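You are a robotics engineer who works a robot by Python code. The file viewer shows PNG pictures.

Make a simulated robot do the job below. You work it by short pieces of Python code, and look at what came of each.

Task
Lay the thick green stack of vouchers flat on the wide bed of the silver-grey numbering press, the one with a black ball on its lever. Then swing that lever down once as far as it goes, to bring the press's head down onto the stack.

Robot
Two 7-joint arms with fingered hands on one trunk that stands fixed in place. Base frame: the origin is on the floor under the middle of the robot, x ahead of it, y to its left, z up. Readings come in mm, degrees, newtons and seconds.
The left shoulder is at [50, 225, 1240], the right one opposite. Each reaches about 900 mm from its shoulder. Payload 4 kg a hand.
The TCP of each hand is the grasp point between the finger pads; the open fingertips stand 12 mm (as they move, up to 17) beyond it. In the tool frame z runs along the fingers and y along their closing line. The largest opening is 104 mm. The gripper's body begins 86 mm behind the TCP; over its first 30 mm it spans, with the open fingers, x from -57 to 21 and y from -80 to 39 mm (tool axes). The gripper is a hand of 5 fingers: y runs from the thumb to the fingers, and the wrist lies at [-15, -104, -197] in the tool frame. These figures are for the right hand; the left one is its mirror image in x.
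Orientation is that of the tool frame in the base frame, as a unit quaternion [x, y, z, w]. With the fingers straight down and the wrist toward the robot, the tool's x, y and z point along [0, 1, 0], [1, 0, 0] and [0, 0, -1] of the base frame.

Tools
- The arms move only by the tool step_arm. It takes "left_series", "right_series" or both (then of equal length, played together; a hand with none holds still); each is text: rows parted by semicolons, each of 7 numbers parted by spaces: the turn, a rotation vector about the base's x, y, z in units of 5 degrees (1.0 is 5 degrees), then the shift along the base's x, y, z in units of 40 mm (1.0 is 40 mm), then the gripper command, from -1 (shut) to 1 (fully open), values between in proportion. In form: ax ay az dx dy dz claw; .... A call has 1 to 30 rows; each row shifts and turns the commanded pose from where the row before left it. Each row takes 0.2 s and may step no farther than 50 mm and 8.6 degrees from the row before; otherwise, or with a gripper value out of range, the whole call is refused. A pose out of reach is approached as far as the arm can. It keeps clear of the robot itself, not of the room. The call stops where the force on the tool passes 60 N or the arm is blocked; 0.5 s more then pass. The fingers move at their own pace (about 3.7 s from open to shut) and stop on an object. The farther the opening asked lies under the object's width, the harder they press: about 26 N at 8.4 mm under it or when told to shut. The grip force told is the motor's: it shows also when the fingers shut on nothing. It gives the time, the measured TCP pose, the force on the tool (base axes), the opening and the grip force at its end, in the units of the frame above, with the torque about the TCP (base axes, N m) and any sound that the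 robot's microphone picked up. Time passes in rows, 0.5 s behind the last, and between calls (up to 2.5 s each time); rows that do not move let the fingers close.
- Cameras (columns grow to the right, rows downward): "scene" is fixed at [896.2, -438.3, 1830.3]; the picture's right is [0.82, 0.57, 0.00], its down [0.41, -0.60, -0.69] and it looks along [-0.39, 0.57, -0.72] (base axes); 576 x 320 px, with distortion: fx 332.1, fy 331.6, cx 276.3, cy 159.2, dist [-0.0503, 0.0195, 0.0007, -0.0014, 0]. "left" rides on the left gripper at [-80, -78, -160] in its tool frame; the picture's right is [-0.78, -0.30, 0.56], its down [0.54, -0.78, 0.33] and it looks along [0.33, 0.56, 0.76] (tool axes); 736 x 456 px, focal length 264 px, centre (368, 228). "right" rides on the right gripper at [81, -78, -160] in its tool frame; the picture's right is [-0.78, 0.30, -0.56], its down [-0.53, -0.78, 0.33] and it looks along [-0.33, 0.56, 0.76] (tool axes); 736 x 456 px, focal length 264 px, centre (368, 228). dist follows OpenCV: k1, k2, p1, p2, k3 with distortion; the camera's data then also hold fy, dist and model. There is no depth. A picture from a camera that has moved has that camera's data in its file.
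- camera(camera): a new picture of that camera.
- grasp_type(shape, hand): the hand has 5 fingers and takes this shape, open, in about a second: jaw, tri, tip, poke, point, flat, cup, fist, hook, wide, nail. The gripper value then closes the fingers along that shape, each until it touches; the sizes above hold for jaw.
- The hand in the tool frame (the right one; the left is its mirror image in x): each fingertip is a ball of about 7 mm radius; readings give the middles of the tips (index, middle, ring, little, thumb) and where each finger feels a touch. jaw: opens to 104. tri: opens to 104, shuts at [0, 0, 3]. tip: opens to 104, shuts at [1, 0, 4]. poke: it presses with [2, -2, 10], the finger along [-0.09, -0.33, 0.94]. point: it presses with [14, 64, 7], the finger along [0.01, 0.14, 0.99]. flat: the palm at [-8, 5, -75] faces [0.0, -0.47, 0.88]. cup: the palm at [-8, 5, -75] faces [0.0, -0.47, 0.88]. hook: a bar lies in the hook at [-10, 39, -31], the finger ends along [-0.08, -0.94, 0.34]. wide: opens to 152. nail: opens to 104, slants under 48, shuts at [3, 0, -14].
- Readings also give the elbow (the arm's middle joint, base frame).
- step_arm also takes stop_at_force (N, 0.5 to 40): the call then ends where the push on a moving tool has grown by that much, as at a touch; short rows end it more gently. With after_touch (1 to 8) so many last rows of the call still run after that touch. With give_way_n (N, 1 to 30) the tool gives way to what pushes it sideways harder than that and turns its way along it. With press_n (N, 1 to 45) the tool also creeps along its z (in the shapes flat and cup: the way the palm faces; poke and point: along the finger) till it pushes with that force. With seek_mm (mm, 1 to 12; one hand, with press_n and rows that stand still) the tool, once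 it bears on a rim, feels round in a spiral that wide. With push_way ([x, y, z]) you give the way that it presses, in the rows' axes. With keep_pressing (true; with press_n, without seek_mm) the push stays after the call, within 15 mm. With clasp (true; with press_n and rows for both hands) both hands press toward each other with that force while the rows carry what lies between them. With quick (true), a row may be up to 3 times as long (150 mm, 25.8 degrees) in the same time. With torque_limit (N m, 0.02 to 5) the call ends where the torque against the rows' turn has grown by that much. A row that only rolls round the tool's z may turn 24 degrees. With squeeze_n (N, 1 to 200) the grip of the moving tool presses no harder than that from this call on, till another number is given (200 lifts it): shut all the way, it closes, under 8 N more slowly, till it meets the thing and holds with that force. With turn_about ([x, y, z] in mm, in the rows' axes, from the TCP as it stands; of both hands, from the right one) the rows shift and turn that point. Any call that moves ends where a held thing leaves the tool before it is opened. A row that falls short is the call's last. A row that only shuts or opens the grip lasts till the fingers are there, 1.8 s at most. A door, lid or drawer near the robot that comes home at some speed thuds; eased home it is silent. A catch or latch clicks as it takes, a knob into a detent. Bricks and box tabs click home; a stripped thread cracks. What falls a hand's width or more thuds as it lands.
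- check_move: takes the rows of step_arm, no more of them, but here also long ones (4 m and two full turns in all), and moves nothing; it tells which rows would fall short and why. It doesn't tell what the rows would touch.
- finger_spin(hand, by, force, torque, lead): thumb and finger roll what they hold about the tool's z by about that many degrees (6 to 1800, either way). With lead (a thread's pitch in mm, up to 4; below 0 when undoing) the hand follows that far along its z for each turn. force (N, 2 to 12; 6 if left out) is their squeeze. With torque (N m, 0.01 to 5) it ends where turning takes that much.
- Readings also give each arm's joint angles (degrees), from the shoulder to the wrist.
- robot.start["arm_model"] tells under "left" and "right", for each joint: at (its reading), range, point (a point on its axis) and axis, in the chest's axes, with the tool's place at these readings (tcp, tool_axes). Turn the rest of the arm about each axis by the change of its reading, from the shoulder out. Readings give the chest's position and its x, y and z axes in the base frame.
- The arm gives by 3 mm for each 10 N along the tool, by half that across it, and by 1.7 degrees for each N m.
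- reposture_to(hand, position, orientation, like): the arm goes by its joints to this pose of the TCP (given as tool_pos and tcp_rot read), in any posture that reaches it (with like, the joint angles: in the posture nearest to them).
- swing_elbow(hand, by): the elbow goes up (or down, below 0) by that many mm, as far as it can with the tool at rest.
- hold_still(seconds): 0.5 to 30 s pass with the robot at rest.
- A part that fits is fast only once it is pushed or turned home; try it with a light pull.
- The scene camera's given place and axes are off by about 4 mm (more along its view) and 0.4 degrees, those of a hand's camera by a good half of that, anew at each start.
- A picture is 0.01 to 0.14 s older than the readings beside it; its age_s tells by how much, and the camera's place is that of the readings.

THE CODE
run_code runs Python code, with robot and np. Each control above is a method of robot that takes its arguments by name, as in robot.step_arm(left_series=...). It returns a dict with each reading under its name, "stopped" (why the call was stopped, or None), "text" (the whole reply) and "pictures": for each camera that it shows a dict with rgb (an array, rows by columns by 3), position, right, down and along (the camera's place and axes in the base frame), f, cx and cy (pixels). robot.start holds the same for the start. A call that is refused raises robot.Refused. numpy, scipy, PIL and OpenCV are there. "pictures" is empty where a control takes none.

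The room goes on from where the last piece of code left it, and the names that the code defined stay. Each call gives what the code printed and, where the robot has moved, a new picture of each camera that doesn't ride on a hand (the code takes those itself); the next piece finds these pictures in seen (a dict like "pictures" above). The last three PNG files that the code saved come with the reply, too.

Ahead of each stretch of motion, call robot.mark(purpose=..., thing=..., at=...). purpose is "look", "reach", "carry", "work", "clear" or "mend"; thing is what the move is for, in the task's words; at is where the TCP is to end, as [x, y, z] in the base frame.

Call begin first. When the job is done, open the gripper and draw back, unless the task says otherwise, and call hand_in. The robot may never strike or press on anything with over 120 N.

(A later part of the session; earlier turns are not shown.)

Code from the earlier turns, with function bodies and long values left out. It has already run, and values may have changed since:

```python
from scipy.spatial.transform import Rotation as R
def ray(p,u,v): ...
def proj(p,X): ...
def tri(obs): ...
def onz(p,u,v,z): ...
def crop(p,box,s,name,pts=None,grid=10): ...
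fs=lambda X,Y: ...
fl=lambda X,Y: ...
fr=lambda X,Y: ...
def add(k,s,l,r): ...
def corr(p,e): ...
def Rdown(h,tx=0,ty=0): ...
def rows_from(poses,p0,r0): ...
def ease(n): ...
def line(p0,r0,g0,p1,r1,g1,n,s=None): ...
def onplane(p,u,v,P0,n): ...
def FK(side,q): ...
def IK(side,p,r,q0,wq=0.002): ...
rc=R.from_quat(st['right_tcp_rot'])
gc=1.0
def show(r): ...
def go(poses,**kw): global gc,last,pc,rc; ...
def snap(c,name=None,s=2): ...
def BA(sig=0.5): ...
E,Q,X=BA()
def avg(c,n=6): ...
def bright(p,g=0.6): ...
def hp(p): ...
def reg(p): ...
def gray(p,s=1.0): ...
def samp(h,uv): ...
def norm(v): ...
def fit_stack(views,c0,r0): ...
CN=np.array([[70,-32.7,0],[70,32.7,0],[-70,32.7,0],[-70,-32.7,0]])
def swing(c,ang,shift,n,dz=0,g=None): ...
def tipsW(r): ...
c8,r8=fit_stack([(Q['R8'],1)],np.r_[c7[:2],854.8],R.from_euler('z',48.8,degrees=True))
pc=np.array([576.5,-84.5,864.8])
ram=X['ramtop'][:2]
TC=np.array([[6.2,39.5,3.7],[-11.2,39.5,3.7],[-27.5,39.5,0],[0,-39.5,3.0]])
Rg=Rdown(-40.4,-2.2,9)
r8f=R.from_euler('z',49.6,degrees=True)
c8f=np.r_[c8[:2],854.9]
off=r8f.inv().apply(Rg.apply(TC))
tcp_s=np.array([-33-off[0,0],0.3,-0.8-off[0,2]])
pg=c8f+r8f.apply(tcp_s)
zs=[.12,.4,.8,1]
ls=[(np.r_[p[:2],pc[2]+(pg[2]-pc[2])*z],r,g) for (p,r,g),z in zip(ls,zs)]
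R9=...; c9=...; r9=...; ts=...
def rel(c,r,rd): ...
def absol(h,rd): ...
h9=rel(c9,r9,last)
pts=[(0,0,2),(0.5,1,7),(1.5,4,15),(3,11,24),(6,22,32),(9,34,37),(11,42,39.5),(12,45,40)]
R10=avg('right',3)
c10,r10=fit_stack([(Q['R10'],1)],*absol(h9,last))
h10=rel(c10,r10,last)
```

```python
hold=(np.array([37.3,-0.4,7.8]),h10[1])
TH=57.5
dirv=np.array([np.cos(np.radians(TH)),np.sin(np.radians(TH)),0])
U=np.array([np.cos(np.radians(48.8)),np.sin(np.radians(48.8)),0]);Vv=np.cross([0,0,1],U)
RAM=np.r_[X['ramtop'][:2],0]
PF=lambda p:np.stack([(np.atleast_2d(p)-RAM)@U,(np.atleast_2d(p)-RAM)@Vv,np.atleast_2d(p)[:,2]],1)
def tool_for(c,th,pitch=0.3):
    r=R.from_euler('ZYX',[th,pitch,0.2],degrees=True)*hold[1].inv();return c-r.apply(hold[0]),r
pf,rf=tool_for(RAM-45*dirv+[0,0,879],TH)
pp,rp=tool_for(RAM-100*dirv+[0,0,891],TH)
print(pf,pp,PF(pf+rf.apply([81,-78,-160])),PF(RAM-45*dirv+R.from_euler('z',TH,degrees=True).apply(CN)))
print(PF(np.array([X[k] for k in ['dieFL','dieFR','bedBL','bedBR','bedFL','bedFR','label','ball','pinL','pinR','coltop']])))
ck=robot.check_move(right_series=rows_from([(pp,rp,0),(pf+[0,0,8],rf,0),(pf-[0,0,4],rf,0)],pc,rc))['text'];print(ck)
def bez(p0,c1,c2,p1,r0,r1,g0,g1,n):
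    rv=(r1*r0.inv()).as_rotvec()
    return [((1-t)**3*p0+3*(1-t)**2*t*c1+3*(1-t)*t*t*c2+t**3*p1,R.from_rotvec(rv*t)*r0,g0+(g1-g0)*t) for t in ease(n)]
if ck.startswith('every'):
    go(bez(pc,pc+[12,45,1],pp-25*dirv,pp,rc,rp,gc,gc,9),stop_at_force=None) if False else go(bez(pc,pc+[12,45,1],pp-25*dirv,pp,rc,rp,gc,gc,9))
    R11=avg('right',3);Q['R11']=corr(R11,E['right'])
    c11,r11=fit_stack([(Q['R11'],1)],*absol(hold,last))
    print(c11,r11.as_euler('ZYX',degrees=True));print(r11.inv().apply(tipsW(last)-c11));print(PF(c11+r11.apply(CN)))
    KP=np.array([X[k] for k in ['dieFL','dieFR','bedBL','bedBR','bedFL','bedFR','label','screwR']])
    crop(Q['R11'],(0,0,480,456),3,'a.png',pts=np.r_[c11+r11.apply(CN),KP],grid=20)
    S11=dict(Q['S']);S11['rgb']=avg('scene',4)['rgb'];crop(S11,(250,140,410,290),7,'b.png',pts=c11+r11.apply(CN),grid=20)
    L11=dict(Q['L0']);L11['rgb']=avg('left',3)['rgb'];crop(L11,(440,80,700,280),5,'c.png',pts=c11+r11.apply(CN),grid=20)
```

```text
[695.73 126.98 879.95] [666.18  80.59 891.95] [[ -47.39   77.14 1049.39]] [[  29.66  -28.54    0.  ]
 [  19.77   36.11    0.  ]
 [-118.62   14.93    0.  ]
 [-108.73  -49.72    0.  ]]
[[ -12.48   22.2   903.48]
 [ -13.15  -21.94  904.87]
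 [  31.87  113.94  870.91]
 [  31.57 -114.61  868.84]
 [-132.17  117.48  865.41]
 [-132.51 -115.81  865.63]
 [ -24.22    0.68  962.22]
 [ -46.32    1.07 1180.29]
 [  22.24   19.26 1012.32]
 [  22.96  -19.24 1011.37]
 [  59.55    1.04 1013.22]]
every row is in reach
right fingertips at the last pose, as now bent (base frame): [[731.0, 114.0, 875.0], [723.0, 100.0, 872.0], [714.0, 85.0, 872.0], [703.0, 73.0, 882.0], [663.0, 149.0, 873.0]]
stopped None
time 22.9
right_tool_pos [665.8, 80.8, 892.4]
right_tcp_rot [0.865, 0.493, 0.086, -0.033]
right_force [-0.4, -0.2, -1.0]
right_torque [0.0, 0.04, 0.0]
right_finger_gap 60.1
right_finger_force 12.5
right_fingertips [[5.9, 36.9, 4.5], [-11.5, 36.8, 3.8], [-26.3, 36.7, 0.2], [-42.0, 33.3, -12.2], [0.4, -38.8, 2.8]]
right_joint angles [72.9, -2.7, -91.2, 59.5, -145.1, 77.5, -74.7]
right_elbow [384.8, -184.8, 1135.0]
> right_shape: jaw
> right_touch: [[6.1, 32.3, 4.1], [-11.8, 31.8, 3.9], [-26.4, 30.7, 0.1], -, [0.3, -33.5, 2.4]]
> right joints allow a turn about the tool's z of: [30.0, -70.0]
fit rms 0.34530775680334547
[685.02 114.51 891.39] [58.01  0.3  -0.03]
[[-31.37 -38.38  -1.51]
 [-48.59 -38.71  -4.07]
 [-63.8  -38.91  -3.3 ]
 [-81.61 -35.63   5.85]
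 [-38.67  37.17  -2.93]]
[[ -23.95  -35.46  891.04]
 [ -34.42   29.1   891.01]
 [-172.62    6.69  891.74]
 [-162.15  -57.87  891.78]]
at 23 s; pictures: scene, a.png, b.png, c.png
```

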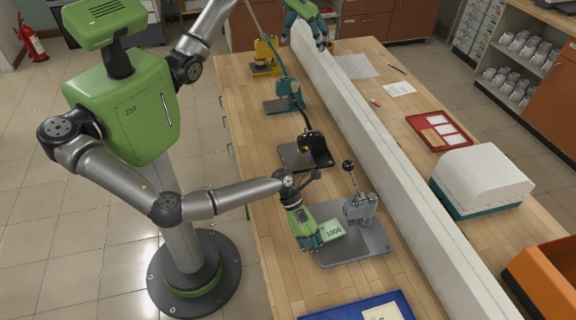

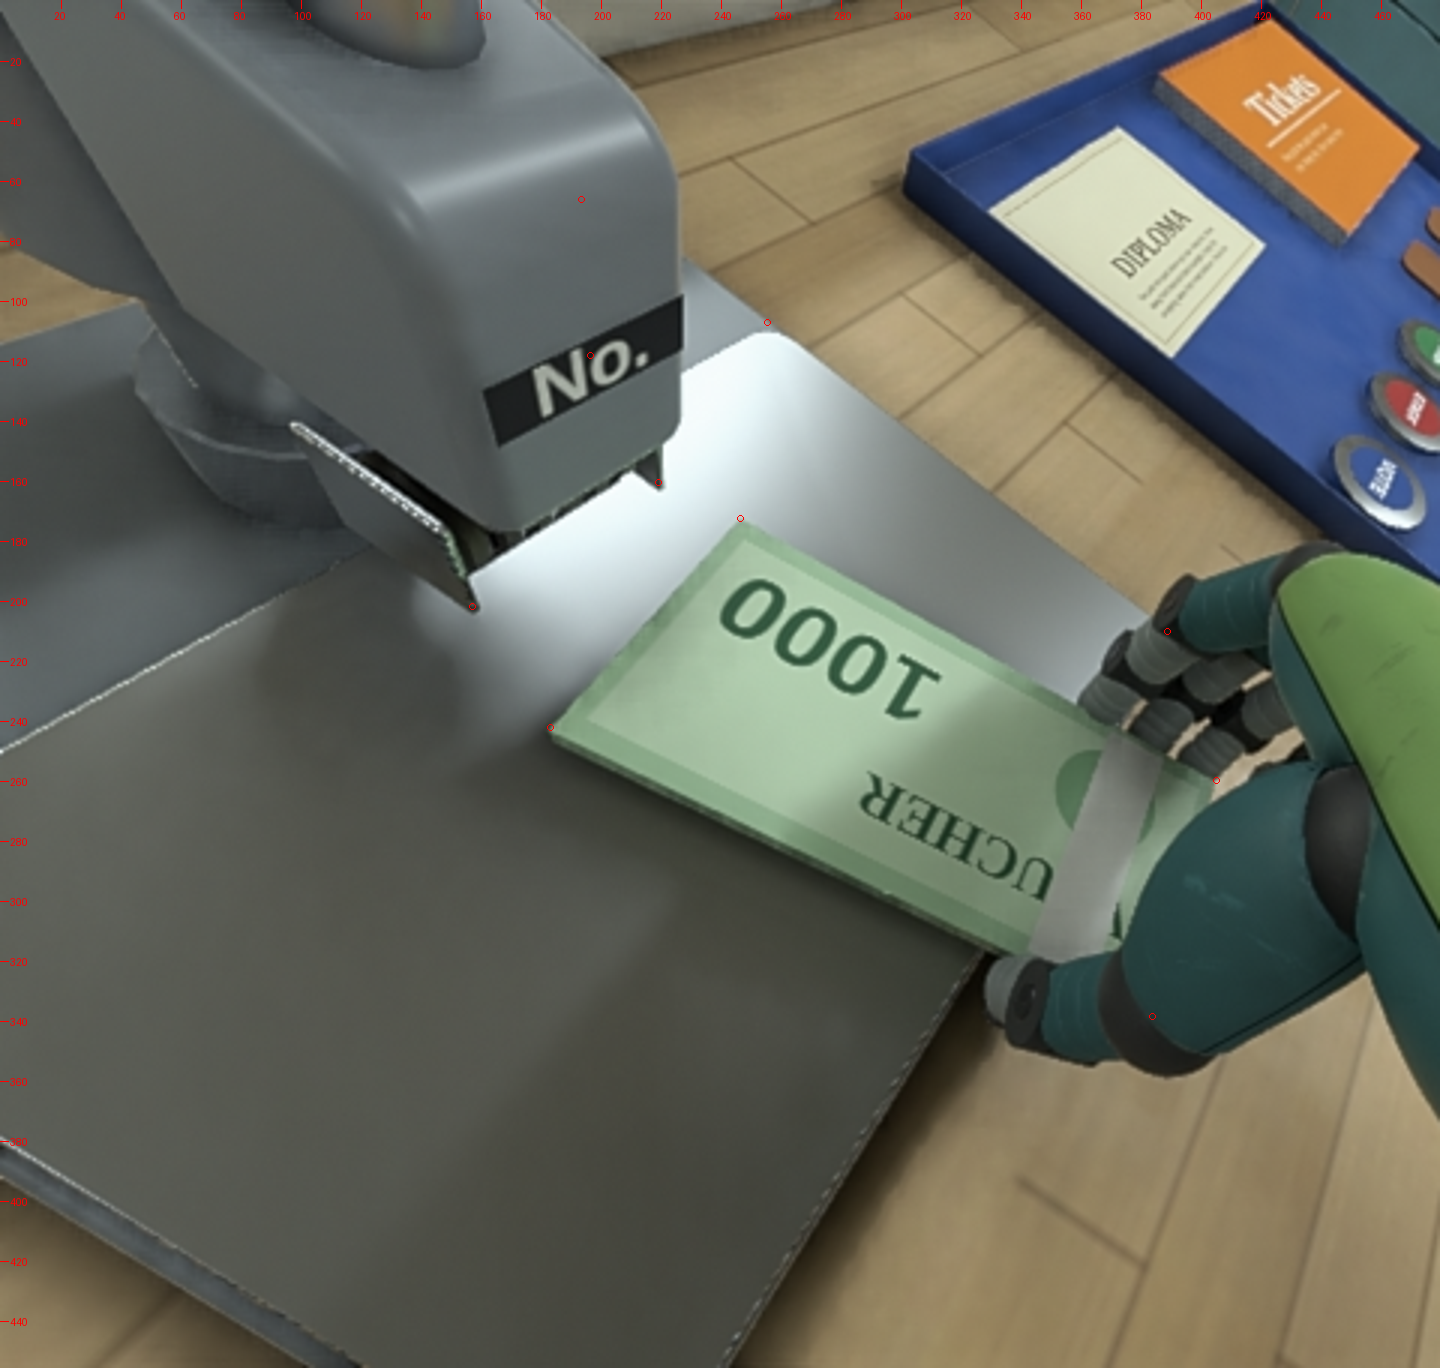

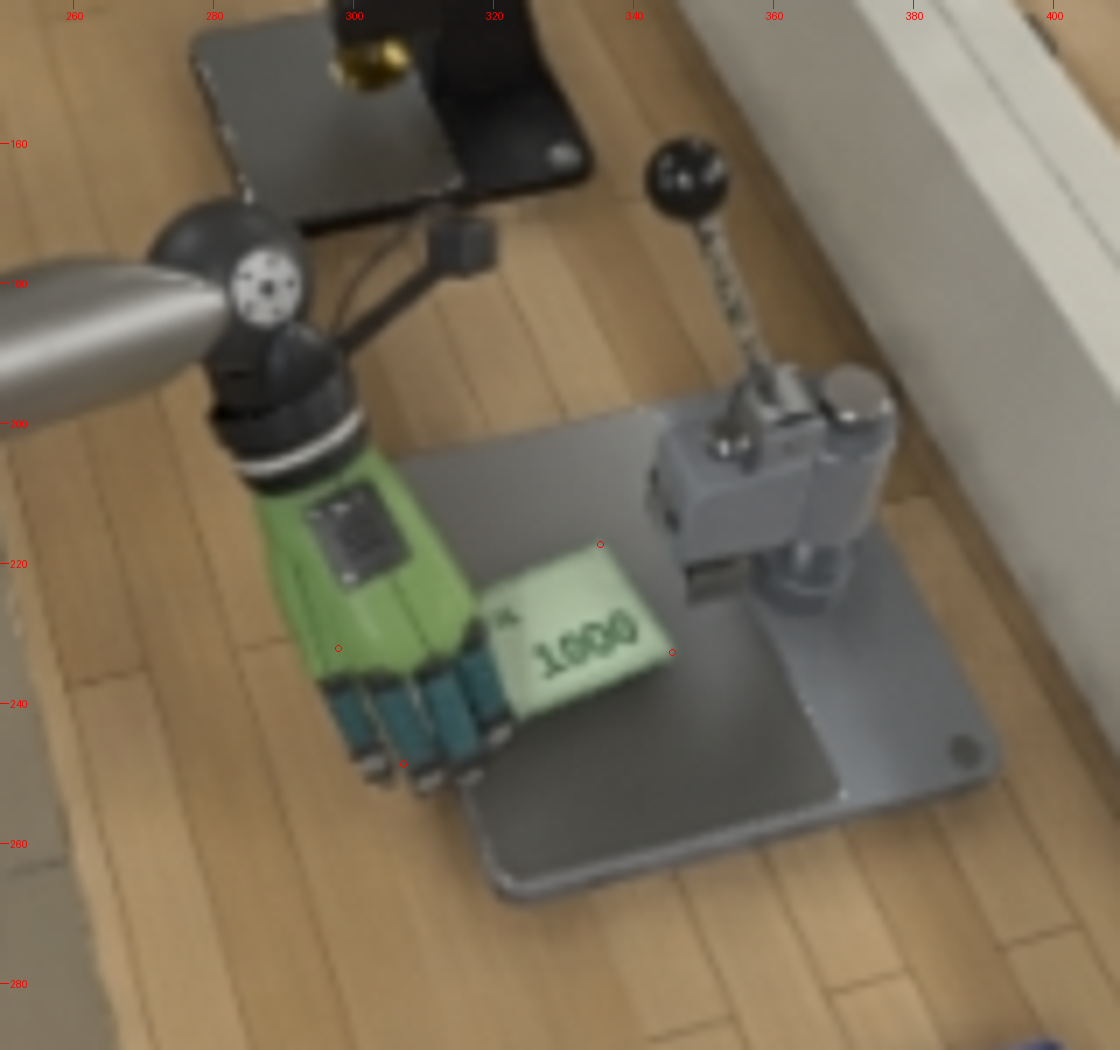

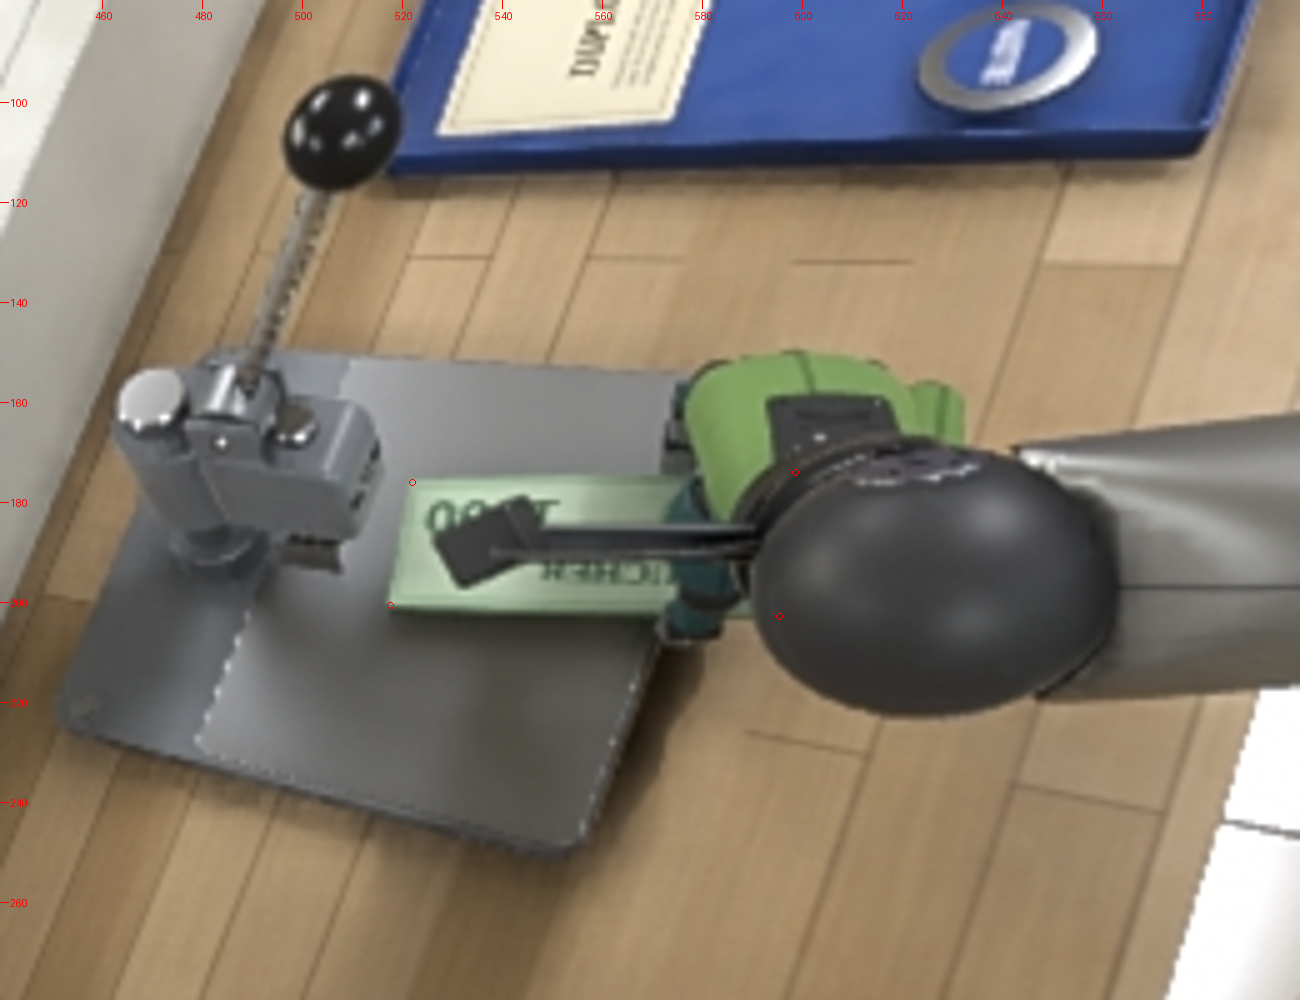

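```python
pf[:2]-=0.5*dirv[:2]
robot.mark(purpose='carry',thing='thick green stack of vouchers',at=[round(pf[0]),round(pf[1]),881])
fr_=[.1,.25,.42,.6,.76,.88,.96,1,1,1,1,1,1,1]
zz=[892,891.7,891.2,890.5,889.5,888.3,886.8,885,883.5,882,880.5,879,877.5,876]
go([(np.r_[pc[:2]+(pf[:2]-pc[:2])*f,z],rf,gc) for f,z in zip(fr_,zz)],stop_at_force=3)
def look(name,guess):
    Rn=avg('right',3);Q[name]=corr(Rn,E['right'])
    c,r=fit_stack([(Q[name],1)],*guess)
    print(c,r.as_euler('ZYX',degrees=True));print(r.inv().apply(tipsW(last)-c));print(PF(c+r.apply(CN)))
    crop(Q[name],(0,0,480,456),3,'a.png',pts=np.r_[c+r.apply(CN),KP],grid=20)
    S_=dict(Q['S']);S_['rgb']=avg('scene',4)['rgb'];crop(S_,(250,140,410,290),7,'b.png',pts=c+r.apply(CN),grid=20)
    L_=dict(Q['L0']);L_['rgb']=avg('left',3)['rgb'];crop(L_,(440,80,700,280),5,'c.png',pts=c+r.apply(CN),grid=20)
    return c,r
print(PF(absol(hold,last)[0]+absol(hold,last)[1].apply(CN)))
c12,r12=look('R12',absol(hold,last))
```

```text
stopped stopped in row 13 (right hand): the force on the tool changed by as much as was asked; the commanded pose now lies on the row's line, as far along as the tool got
time 26.6
right_tool_pos [696.8, 126.8, 882.6]
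right_tcp_rot [0.865, 0.493, 0.087, -0.033]
right_force [-0.3, 0.1, 0.6]
right_torque [-0.02, 0.03, 0.03]
right_finger_gap 60.2
right_finger_force 11.9
right_fingertips [[5.9, 36.9, 4.5], [-10.8, 36.2, 3.7], [-26.9, 35.3, 0.0], [-42.0, 33.3, -12.2], [1.4, -39.8, 2.9]]
right_joint angles [72.5, -16.8, -91.0, 34.3, -143.3, 68.6, -81.5]
right_elbow [363.8, -103.9, 1143.0]
> right_shape: jaw
> right_touch: [[6.2, 32.2, 4.1], [-11.3, 32.3, 4.2], [-26.9, 30.8, 0.0], -, [0.4, -34.8, 4.3]]
> right joints allow a turn about the tool's z of: [0.0, -70.0]
> stopped in row 13 (right hand): the force on the tool changed by as much as was asked; the commanded pose now lies on the row's line, as far along as the tool got
[[  30.16  -29.98  881.36]
 [  20.57   34.72  881.78]
 [-117.91   14.18  882.15]
 [-108.32  -50.51  881.72]]
fit rms 1.0022405576946396
[715.8  161.44 882.19] [58.98  3.09 -3.08]
[[-32.56 -38.27  -5.7 ]
 [-48.98 -37.53  -8.84]
 [-65.5  -36.67  -9.03]
 [-83.05 -34.92  -0.69]
 [-37.5   38.38  -3.3 ]]
[[  31.97  -26.4   880.18]
 [  20.24   37.84  876.67]
 [-117.36   13.14  884.21]
 [-105.63  -51.1   887.72]]
at 27 s; pictures: scene, a.png, b.png, c.png
```

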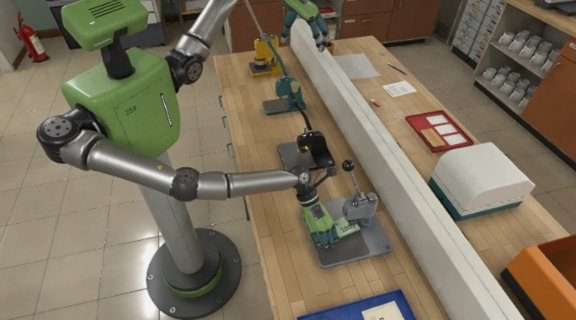

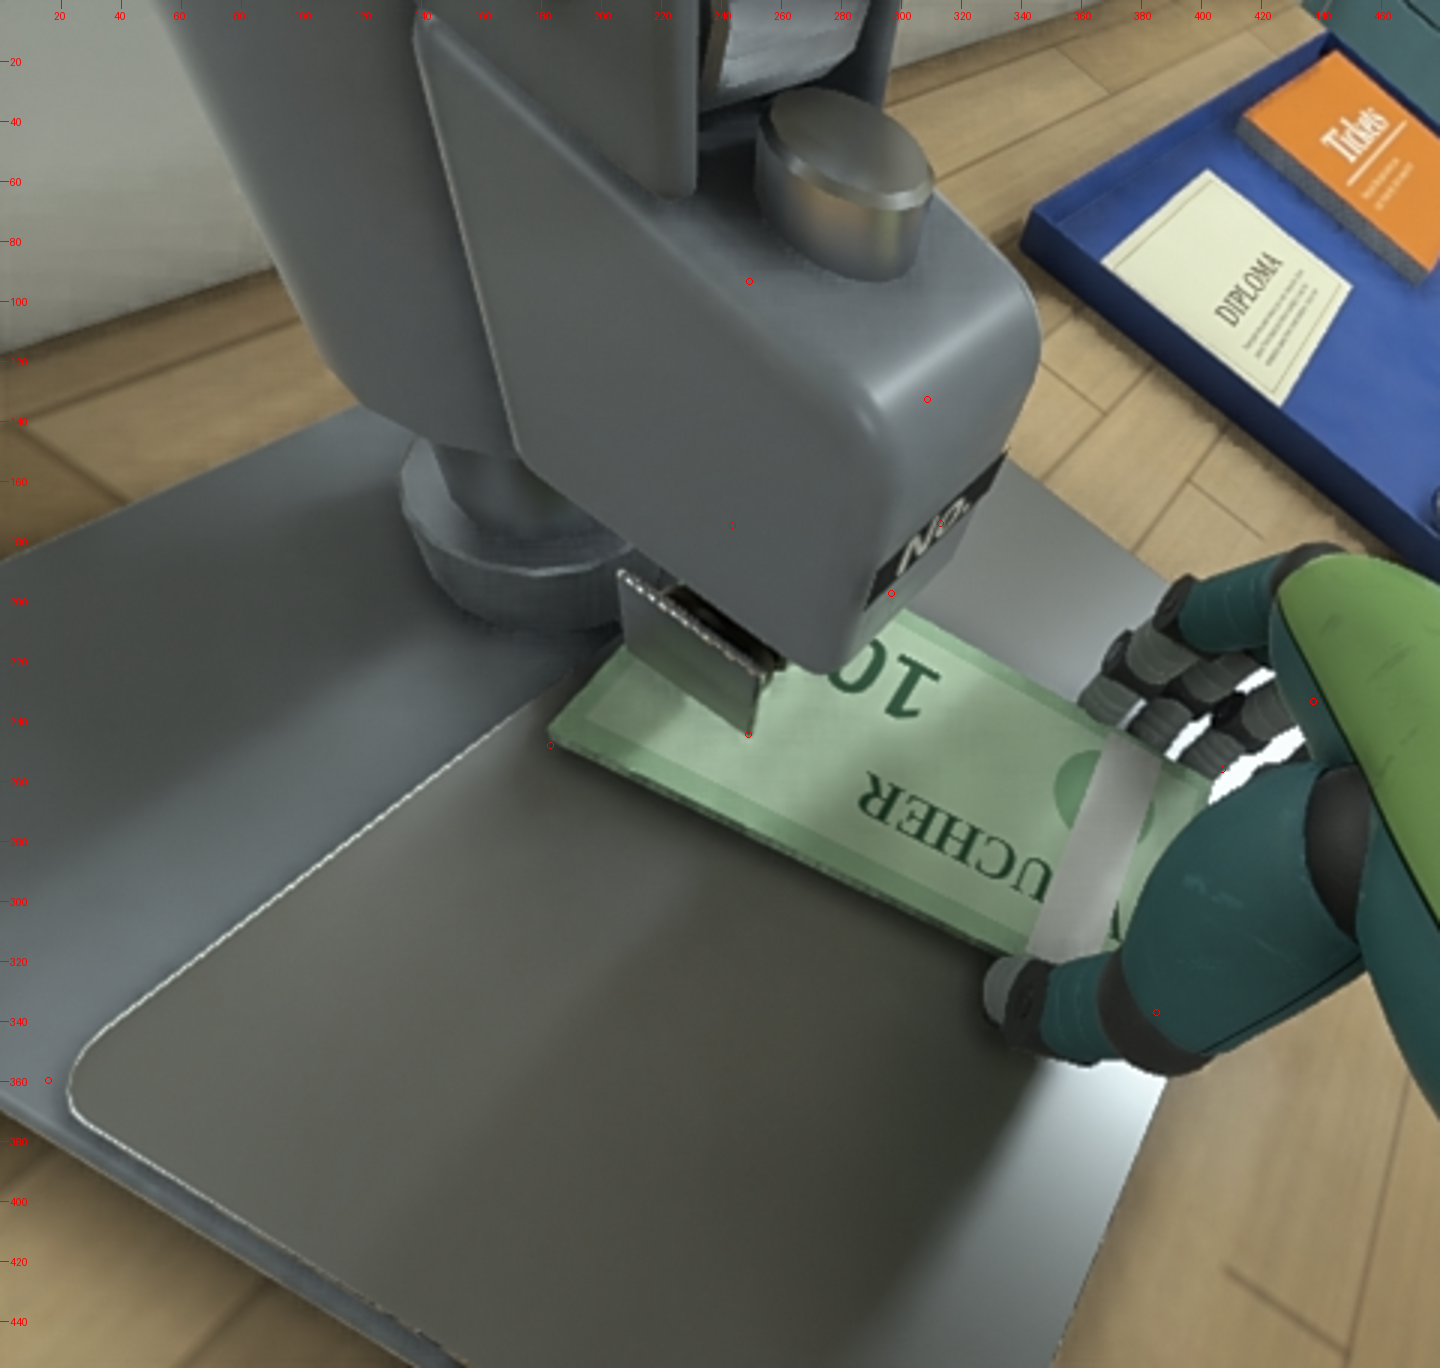

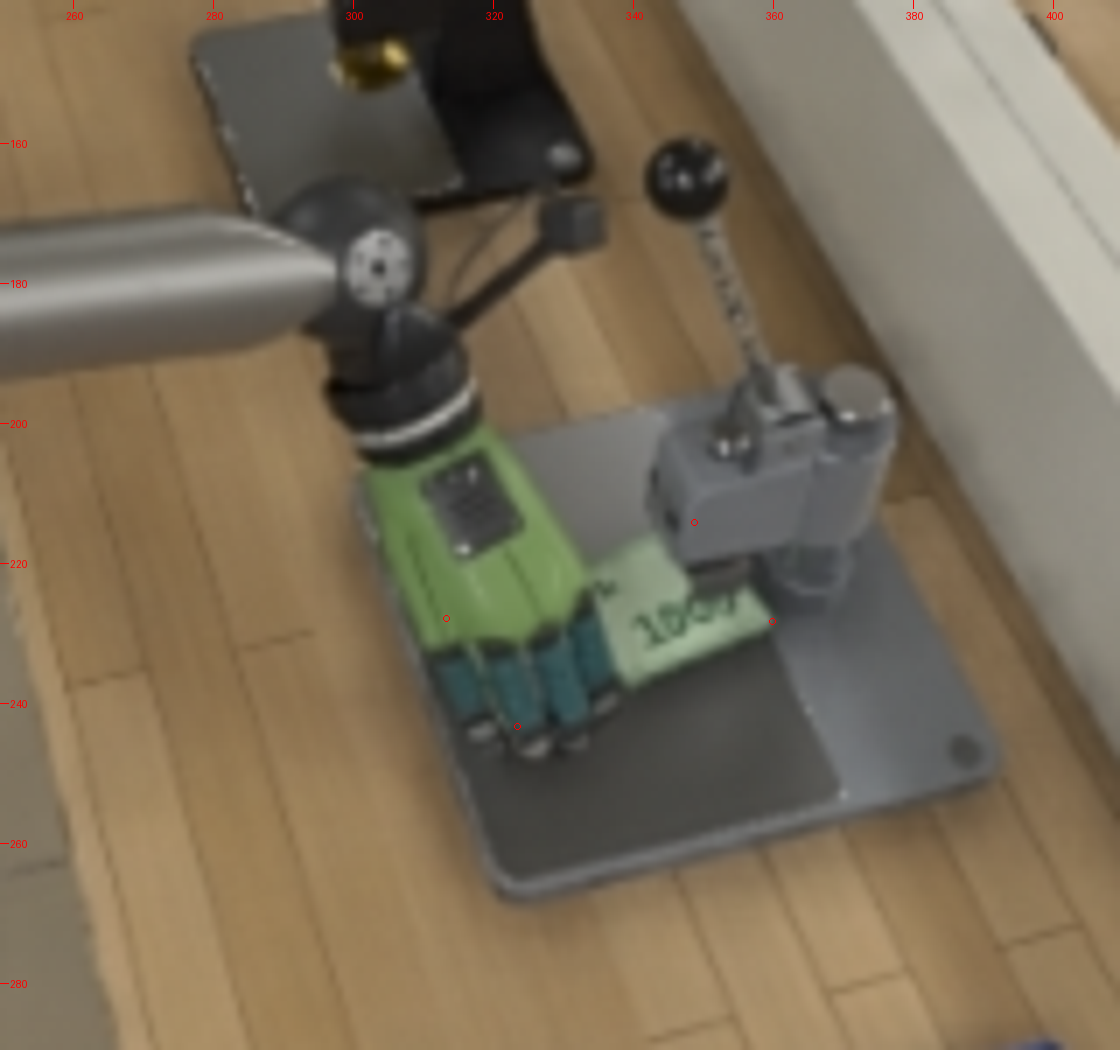

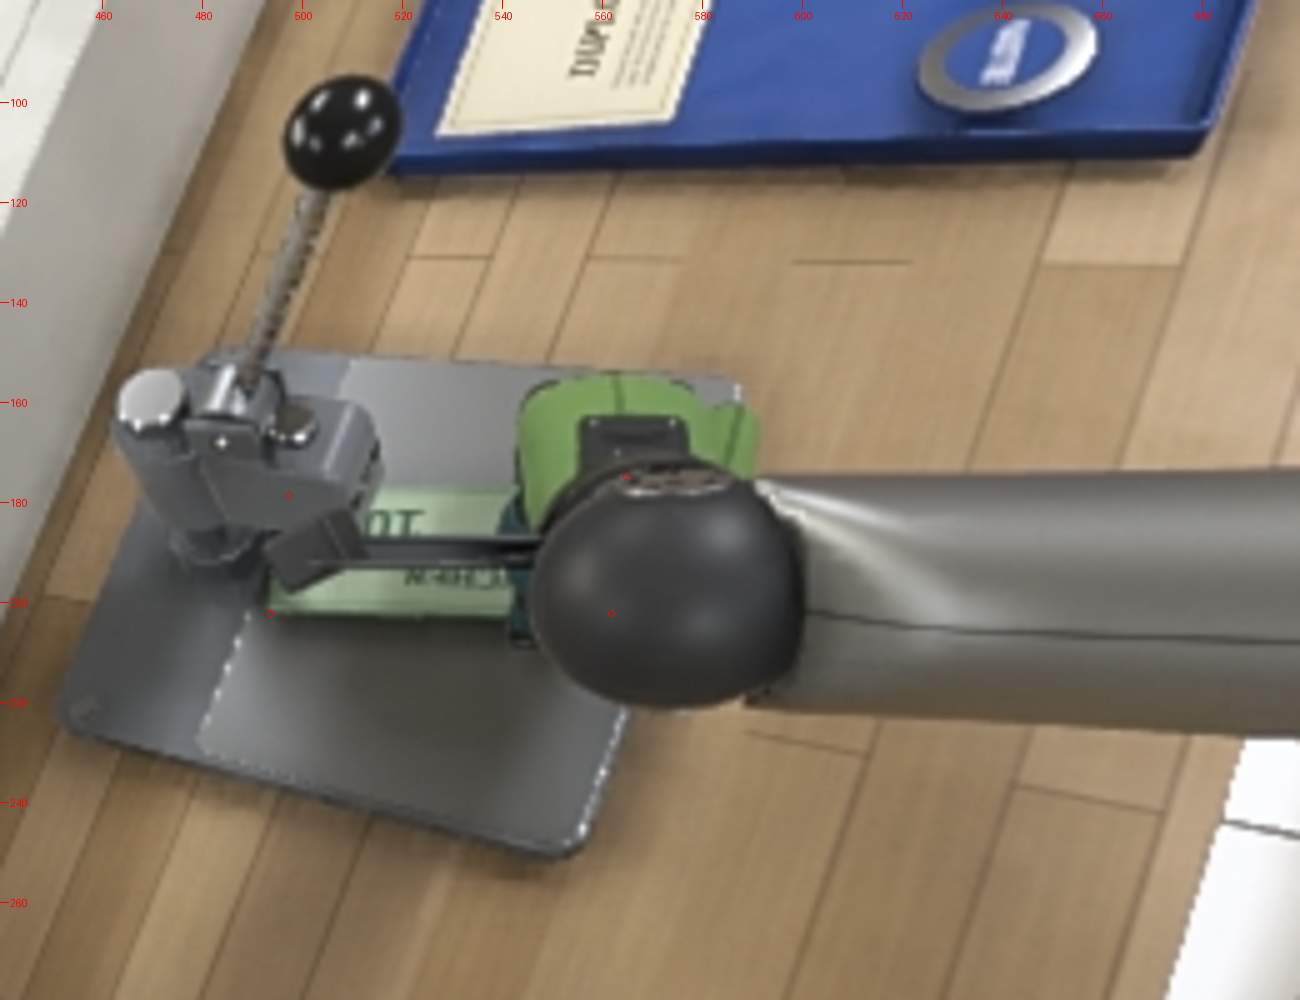

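```python
robot.mark(purpose='clear',thing='thick green stack of vouchers',at=[697,127,883])
pc=np.array([696.0,126.8,882.5]);rc=rf
go([(pc,rc,0.2),(pc,rc,0.3),(pc,rc,0.4),(pc+[0,0,0.5],rc,0.5),(pc+[0,0,1.5],rc,0.6)])
def look2(name,pts=None,box=(0,0,480,456),s=3):
    Rn=avg('right',3);Q[name]=corr(Rn,E['right'])
    crop(Q[name],box,s,'a.png',pts=pts,grid=20)
    S_=dict(Q['S']);S_['rgb']=avg('scene',4)['rgb'];crop(S_,(250,130,410,290),7,'b.png',pts=pts,grid=20)
    L_=dict(Q['L0']);L_['rgb']=avg('left',3)['rgb'];crop(L_,(420,20,700,280),4,'c.png',pts=pts,grid=20)
    Q['S'+name]=S_;Q['L'+name]=L_
cE=RAM-45*dirv+[0,0,875.5];rE=R.from_euler('z',TH,degrees=True)
look2('R13',cE+rE.apply(CN))
```

```text
stopped None
time 28.5
right_tool_pos [695.0, 126.5, 886.1]
right_tcp_rot [0.865, 0.493, 0.087, -0.033]
right_force [0.6, 0.7, -0.1]
right_torque [0.02, -0.05, -0.03]
right_finger_gap 82.8
right_finger_force 0.1
right_fingertips [[5.6, 48.1, 4.1], [-10.9, 48.4, 3.4], [-27.9, 49.6, -0.4], [-43.8, 47.4, -14.7], [-0.3, -48.8, 2.7]]
right_joint angles [72.7, -16.7, -91.0, 34.8, -143.3, 68.9, -81.3]
right_elbow [364.1, -106.2, 1143.4]
> right_shape: jaw
> right joints allow a turn about the tool's z of: [0.0, -70.0]
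at 29 s; pictures: scene, a.png, b.png, c.png
```

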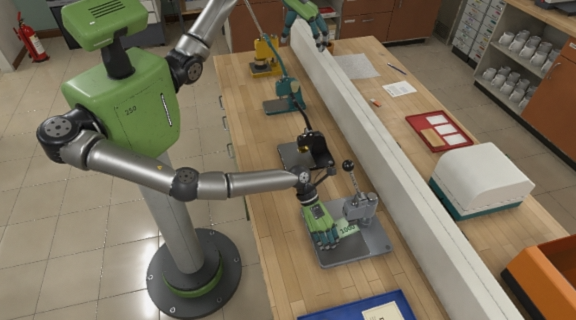

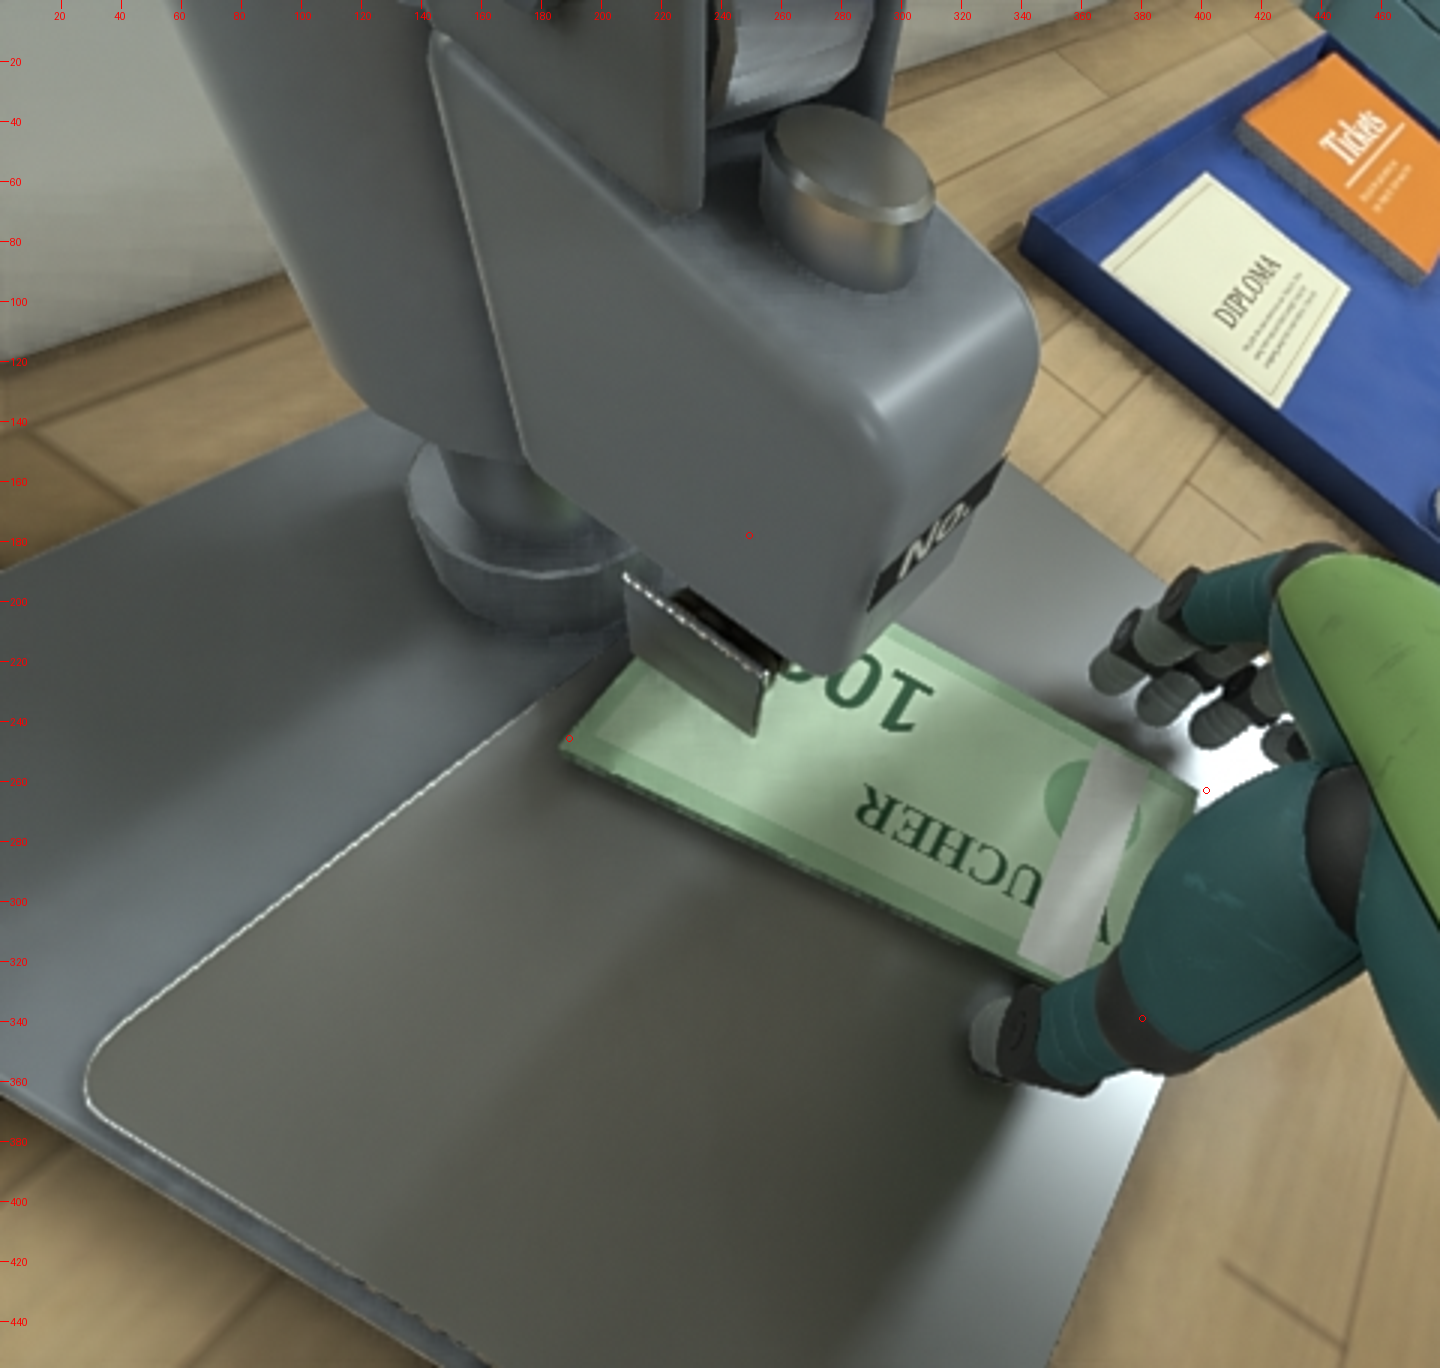

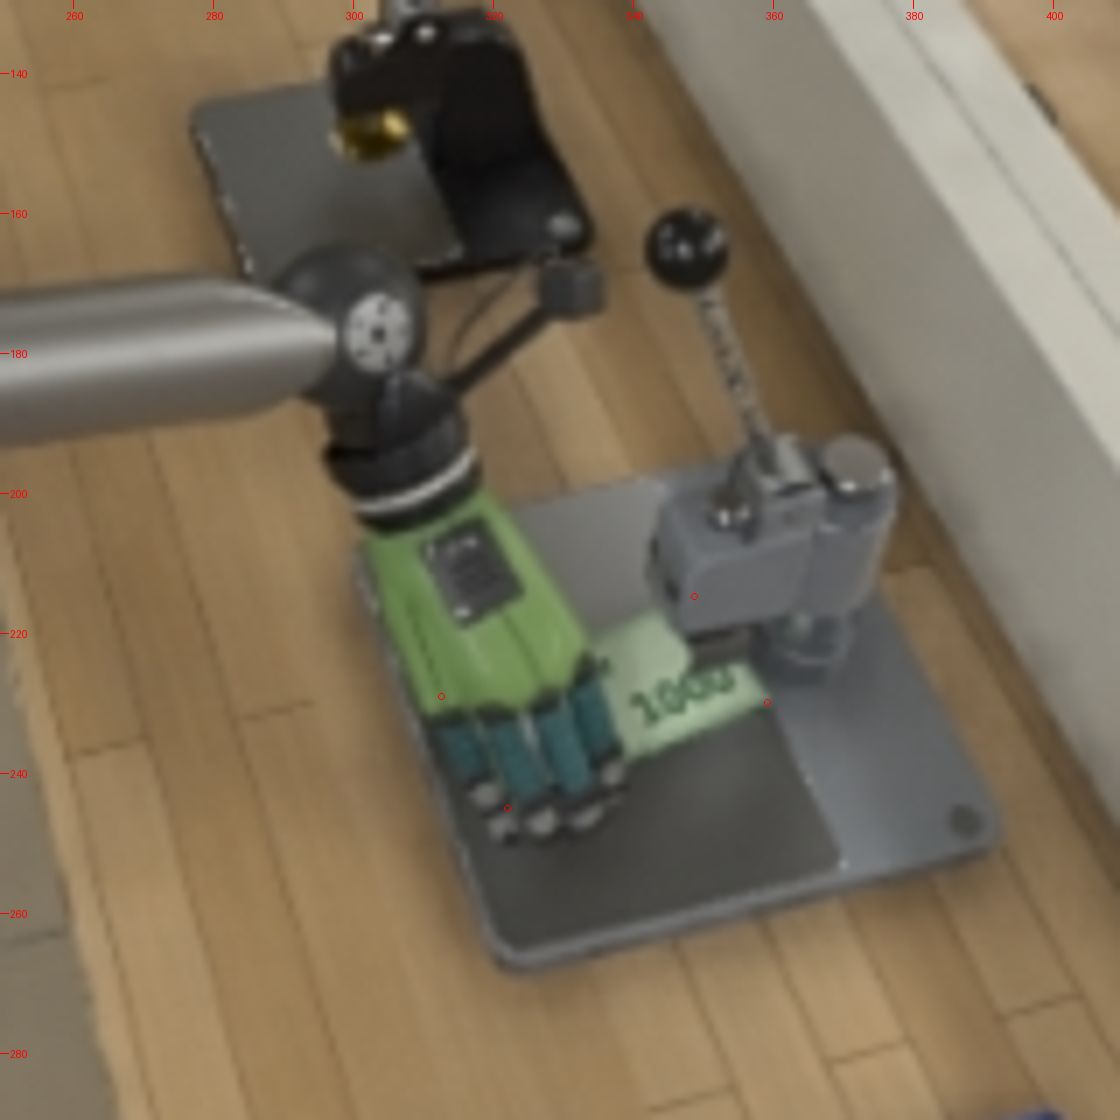

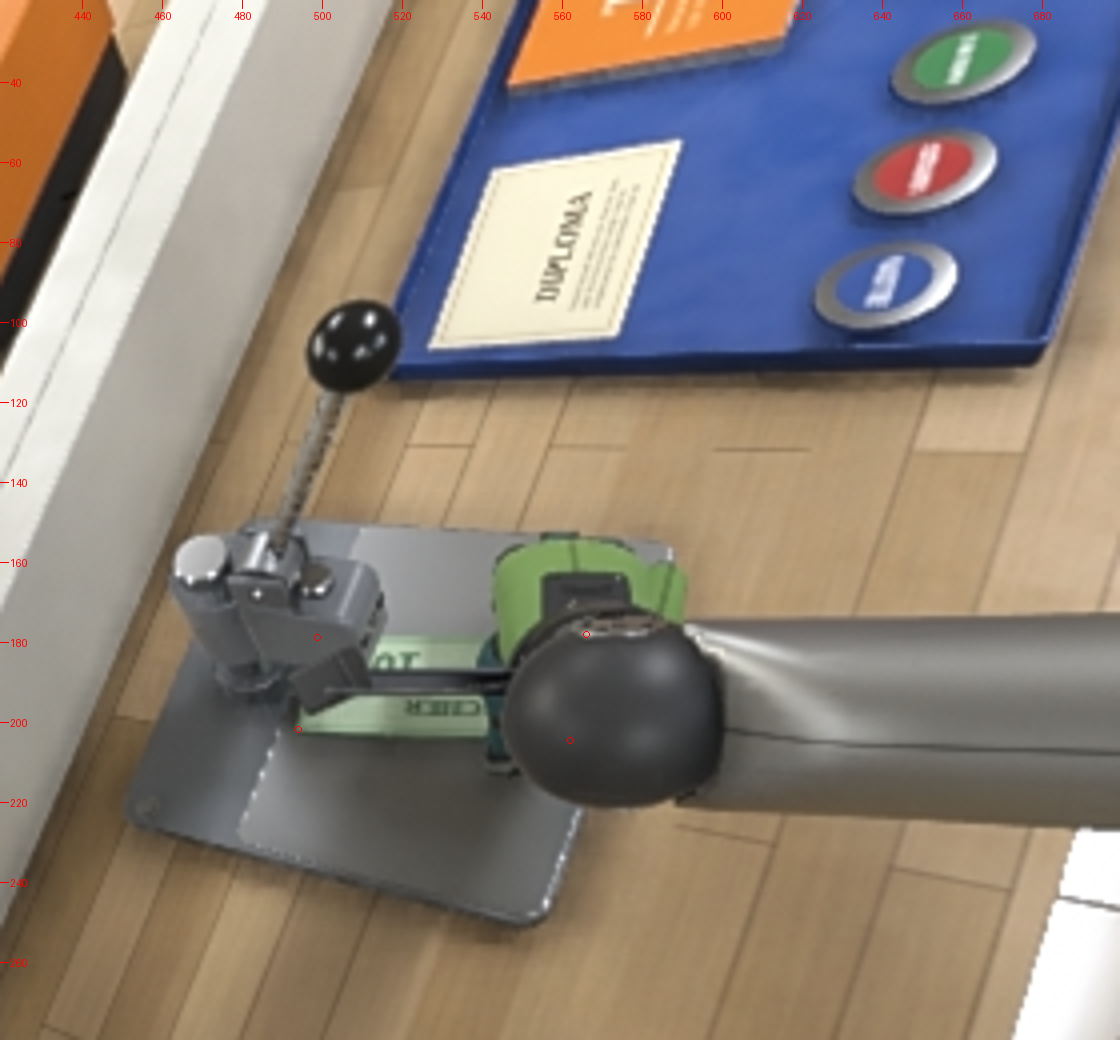

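```python
pc=np.array([695.3,126.6,885.6])
HG=(X['pinL']+X['pinR'])/2;HG=HG+Vv*0.6
bv=X['ball']-HG;LL=np.hypot(bv@U,bv[2]);A0=np.degrees(np.arctan2(-bv@U,bv[2]));print(HG,LL,A0)
o_,d1=ray(Q['L0'],500.5,98.3);o_,d2=ray(Q['L0'],515.5,113.3)
RB=np.linalg.norm(X['ball']-o_)*np.sin(np.arccos(d1@d2)/2);print('ball radius',RB)
Z=np.array([0,0,1.])
nt=np.array([0,-.47,.88]);nt/=np.linalg.norm(nt);ft=np.array([0,nt[2],-nt[1]]);PALM=np.array([-8,5,-75.])
def ball(a):a=np.radians(a);return HG+LL*(-np.sin(a)*U+np.cos(a)*Z)
PSI=-12;SIG0=20
def sig(a):return SIG0-(a-A0)*0.47
def palm(a,gap=0,sg=None,back=0):
    sg=sig(a) if sg is None else sg
    r=R.from_rotvec(Vv*np.radians(sg))*Rdown(48.8+PSI,-28.1)
    roll=RB*np.radians((a-A0)*0.53)-6
    fw=R.from_rotvec(Vv*np.radians(sg)).apply(U)
    return ball(a)-r.apply(PALM+nt*(RB+gap))-fw*(roll+back),r
for PSI in (-5,-15,-25):
    W1=palm(A0,gap=25,sg=0,back=175)
    way=[(pc+[-15,-22,40],rc,1),(*W1,1),(*palm(A0,25,10,15),1)]+[(*palm(a),1) for a in (A0,35,50,65,80,95,110)]
    print(PSI,PF(W1[0]),robot.check_move(right_series=rows_from(way,pc,rc))['text'].split('\n')[0])
    q=np.array(last['right_joint angles']);p0,r0=pc,rc
    for p,r,g in way:
        for pp_,rr_,_ in line(p0,r0,0,p,r,0,6):q,e=IK('right',pp_,rr_,q,0.02)
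        p0,r0=p,r;f_=FK('right',q)[2];print('  ',q.round(0),round(e,1),f_[3].round(0),f_[5].round(0))
```

```text
[ 753.36  215.34 1011.85] 181.99276433723597 22.252792044757584
ball radius 16.05678886779035
-5 [[-183.82    5.89 1152.83]] right hand would fall short: row 4 (row 4: joint 7 at its end (1 is at the shoulder); short by 7.0 mm and 3.0 degrees; another posture of the arm reaches the last pose)
   [  76.   -7.  -90.   53. -143.   78.  -78.] 0.0 [ 385. -160. 1157.] [ 560.  117. 1113.]
   [  98.   30.  -94.  100. -129.   35. -128.] 0.0 [ 362. -380. 1283.] [ 490.  -75. 1278.]
   [  97.   -2.  -91.   52.  -97.   39. -165.] 0.0 [ 397. -194. 1283.] [ 608.   60. 1304.]
   [  97.   -8.  -93.   41.  -90.   47. -172.] 4.0 [ 391. -154. 1281.] [ 622.   82. 1297.]
   [  96.    3.  -97.   60.  -99.   39. -159.] 0.0 [ 399. -221. 1278.] [ 595.   45. 1267.]
   [  93.   12.  -98.   75. -119.   31. -140.] 0.0 [ 397. -276. 1256.] [ 563.    8. 1219.]
   [  82.   18.  -92.   83. -142.   29. -128.] 0.0 [ 387. -313. 1195.] [ 538.  -21. 1161.]
   [  69.   20.  -84.   85. -162.   25. -123.] 0.0 [ 363. -328. 1120.] [ 522.  -39. 1096.]
   [  47.   16.  -62.   81. -164.   18. -147.] 0.0 [ 308. -303. 1016.] [ 516.  -46. 1027.]
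   [  39.   10.  -56.   71. -164.    3. -157.] 0.0 [ 280. -268.  979.] [520. -42. 959.]
-15 [[-183.38    0.34 1152.83]] right hand would fall short: row 8, 9, 10 (row 8: joint 5 at its end (1 is at the shoulder); short by 16.0 mm and 3.0 degrees; another posture of the arm reaches the last pose)
   [  76.   -7.  -90.   53. -143.   78.  -78.] 0.0 [ 385. -160. 1157.] [ 560.  117. 1113.]
   [  96.   28.  -91.  103. -139.   47. -116.] 0.0 [ 368. -369. 1274.] [ 473.  -55. 1278.]
   [  97.   -3.  -91.   54. -113.   44. -146.] 0.0 [ 396. -187. 1284.] [ 591.   80. 1304.]
   [  96.  -10.  -90.   41. -105.   52. -159.] 0.0 [ 390. -144. 1275.] [ 610.  102. 1298.]
   [  95.    1.  -93.   63. -117.   47. -142.] 0.0 [ 400. -214. 1268.] [ 578.   65. 1267.]
   [  90.   10.  -94.   77. -134.   43. -126.] 0.0 [ 398. -268. 1239.] [ 545.   28. 1219.]
   [  81.   16.  -91.   85. -154.   40. -115.] 0.0 [ 388. -303. 1187.] [ 520.   -1. 1161.]
   [  38.    2.  -38.   87. -164.   44. -168.] 3.0 [ 276. -223.  972.] [ 507.  -22. 1097.]
   [  31.    2.  -37.   83. -164.   28. -172.] 3.6 [ 245. -222.  949.] [ 502.  -30. 1028.]
   [  29.    1.  -38.   73. -164.   11. -172.] 2.9 [ 235. -216.  943.] [505. -25. 960.]
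-25 [[-183.92   -5.2  1152.83]] right hand would fall short: row 8, 9, 10 (row 8: joint 5 at its end (1 is at the shoulder); short by 25.0 mm and 4.0 degrees; another posture of the arm reaches the last pose)
   [  76.   -7.  -90.   53. -143.   78.  -78.] 0.0 [ 385. -160. 1157.] [ 560.  117. 1113.]
   [  96.   25.  -91.  103. -145.   59. -107.] 0.0 [ 375. -352. 1273.] [ 459.  -32. 1278.]
   [  97.   -5.  -90.   55. -125.   52. -133.] 0.0 [ 395. -173. 1281.] [ 577.  103. 1302.]
   [  96.  -12.  -90.   42. -117.   57. -146.] 0.0 [ 387. -131. 1273.] [ 595.  124. 1295.]
   [  94.   -1.  -92.   63. -128.   55. -130.] 0.0 [ 399. -199. 1264.] [ 563.   88. 1265.]
   [  90.    8.  -93.   78. -142.   53. -115.] 0.0 [ 400. -252. 1237.] [ 531.   51. 1218.]
   [  83.   13.  -93.   86. -159.   51. -104.] 0.0 [ 392. -286. 1195.] [ 506.   22. 1161.]
   [ 111.   -6. -143.   87. -164.   44.  -41.] 16.3 [ 380. -177. 1351.] [ 490.   23. 1112.]
   [ 106.  -11. -147.   83. -164.   52.  -33.] 35.6 [ 383. -145. 1317.] [ 478.   40. 1061.]
   [  97.  -14. -147.   75. -164.   57.  -32.] 53.4 [ 386. -128. 1266.] [ 478.   63. 1012.]
at 29 s; pictures: scene
```

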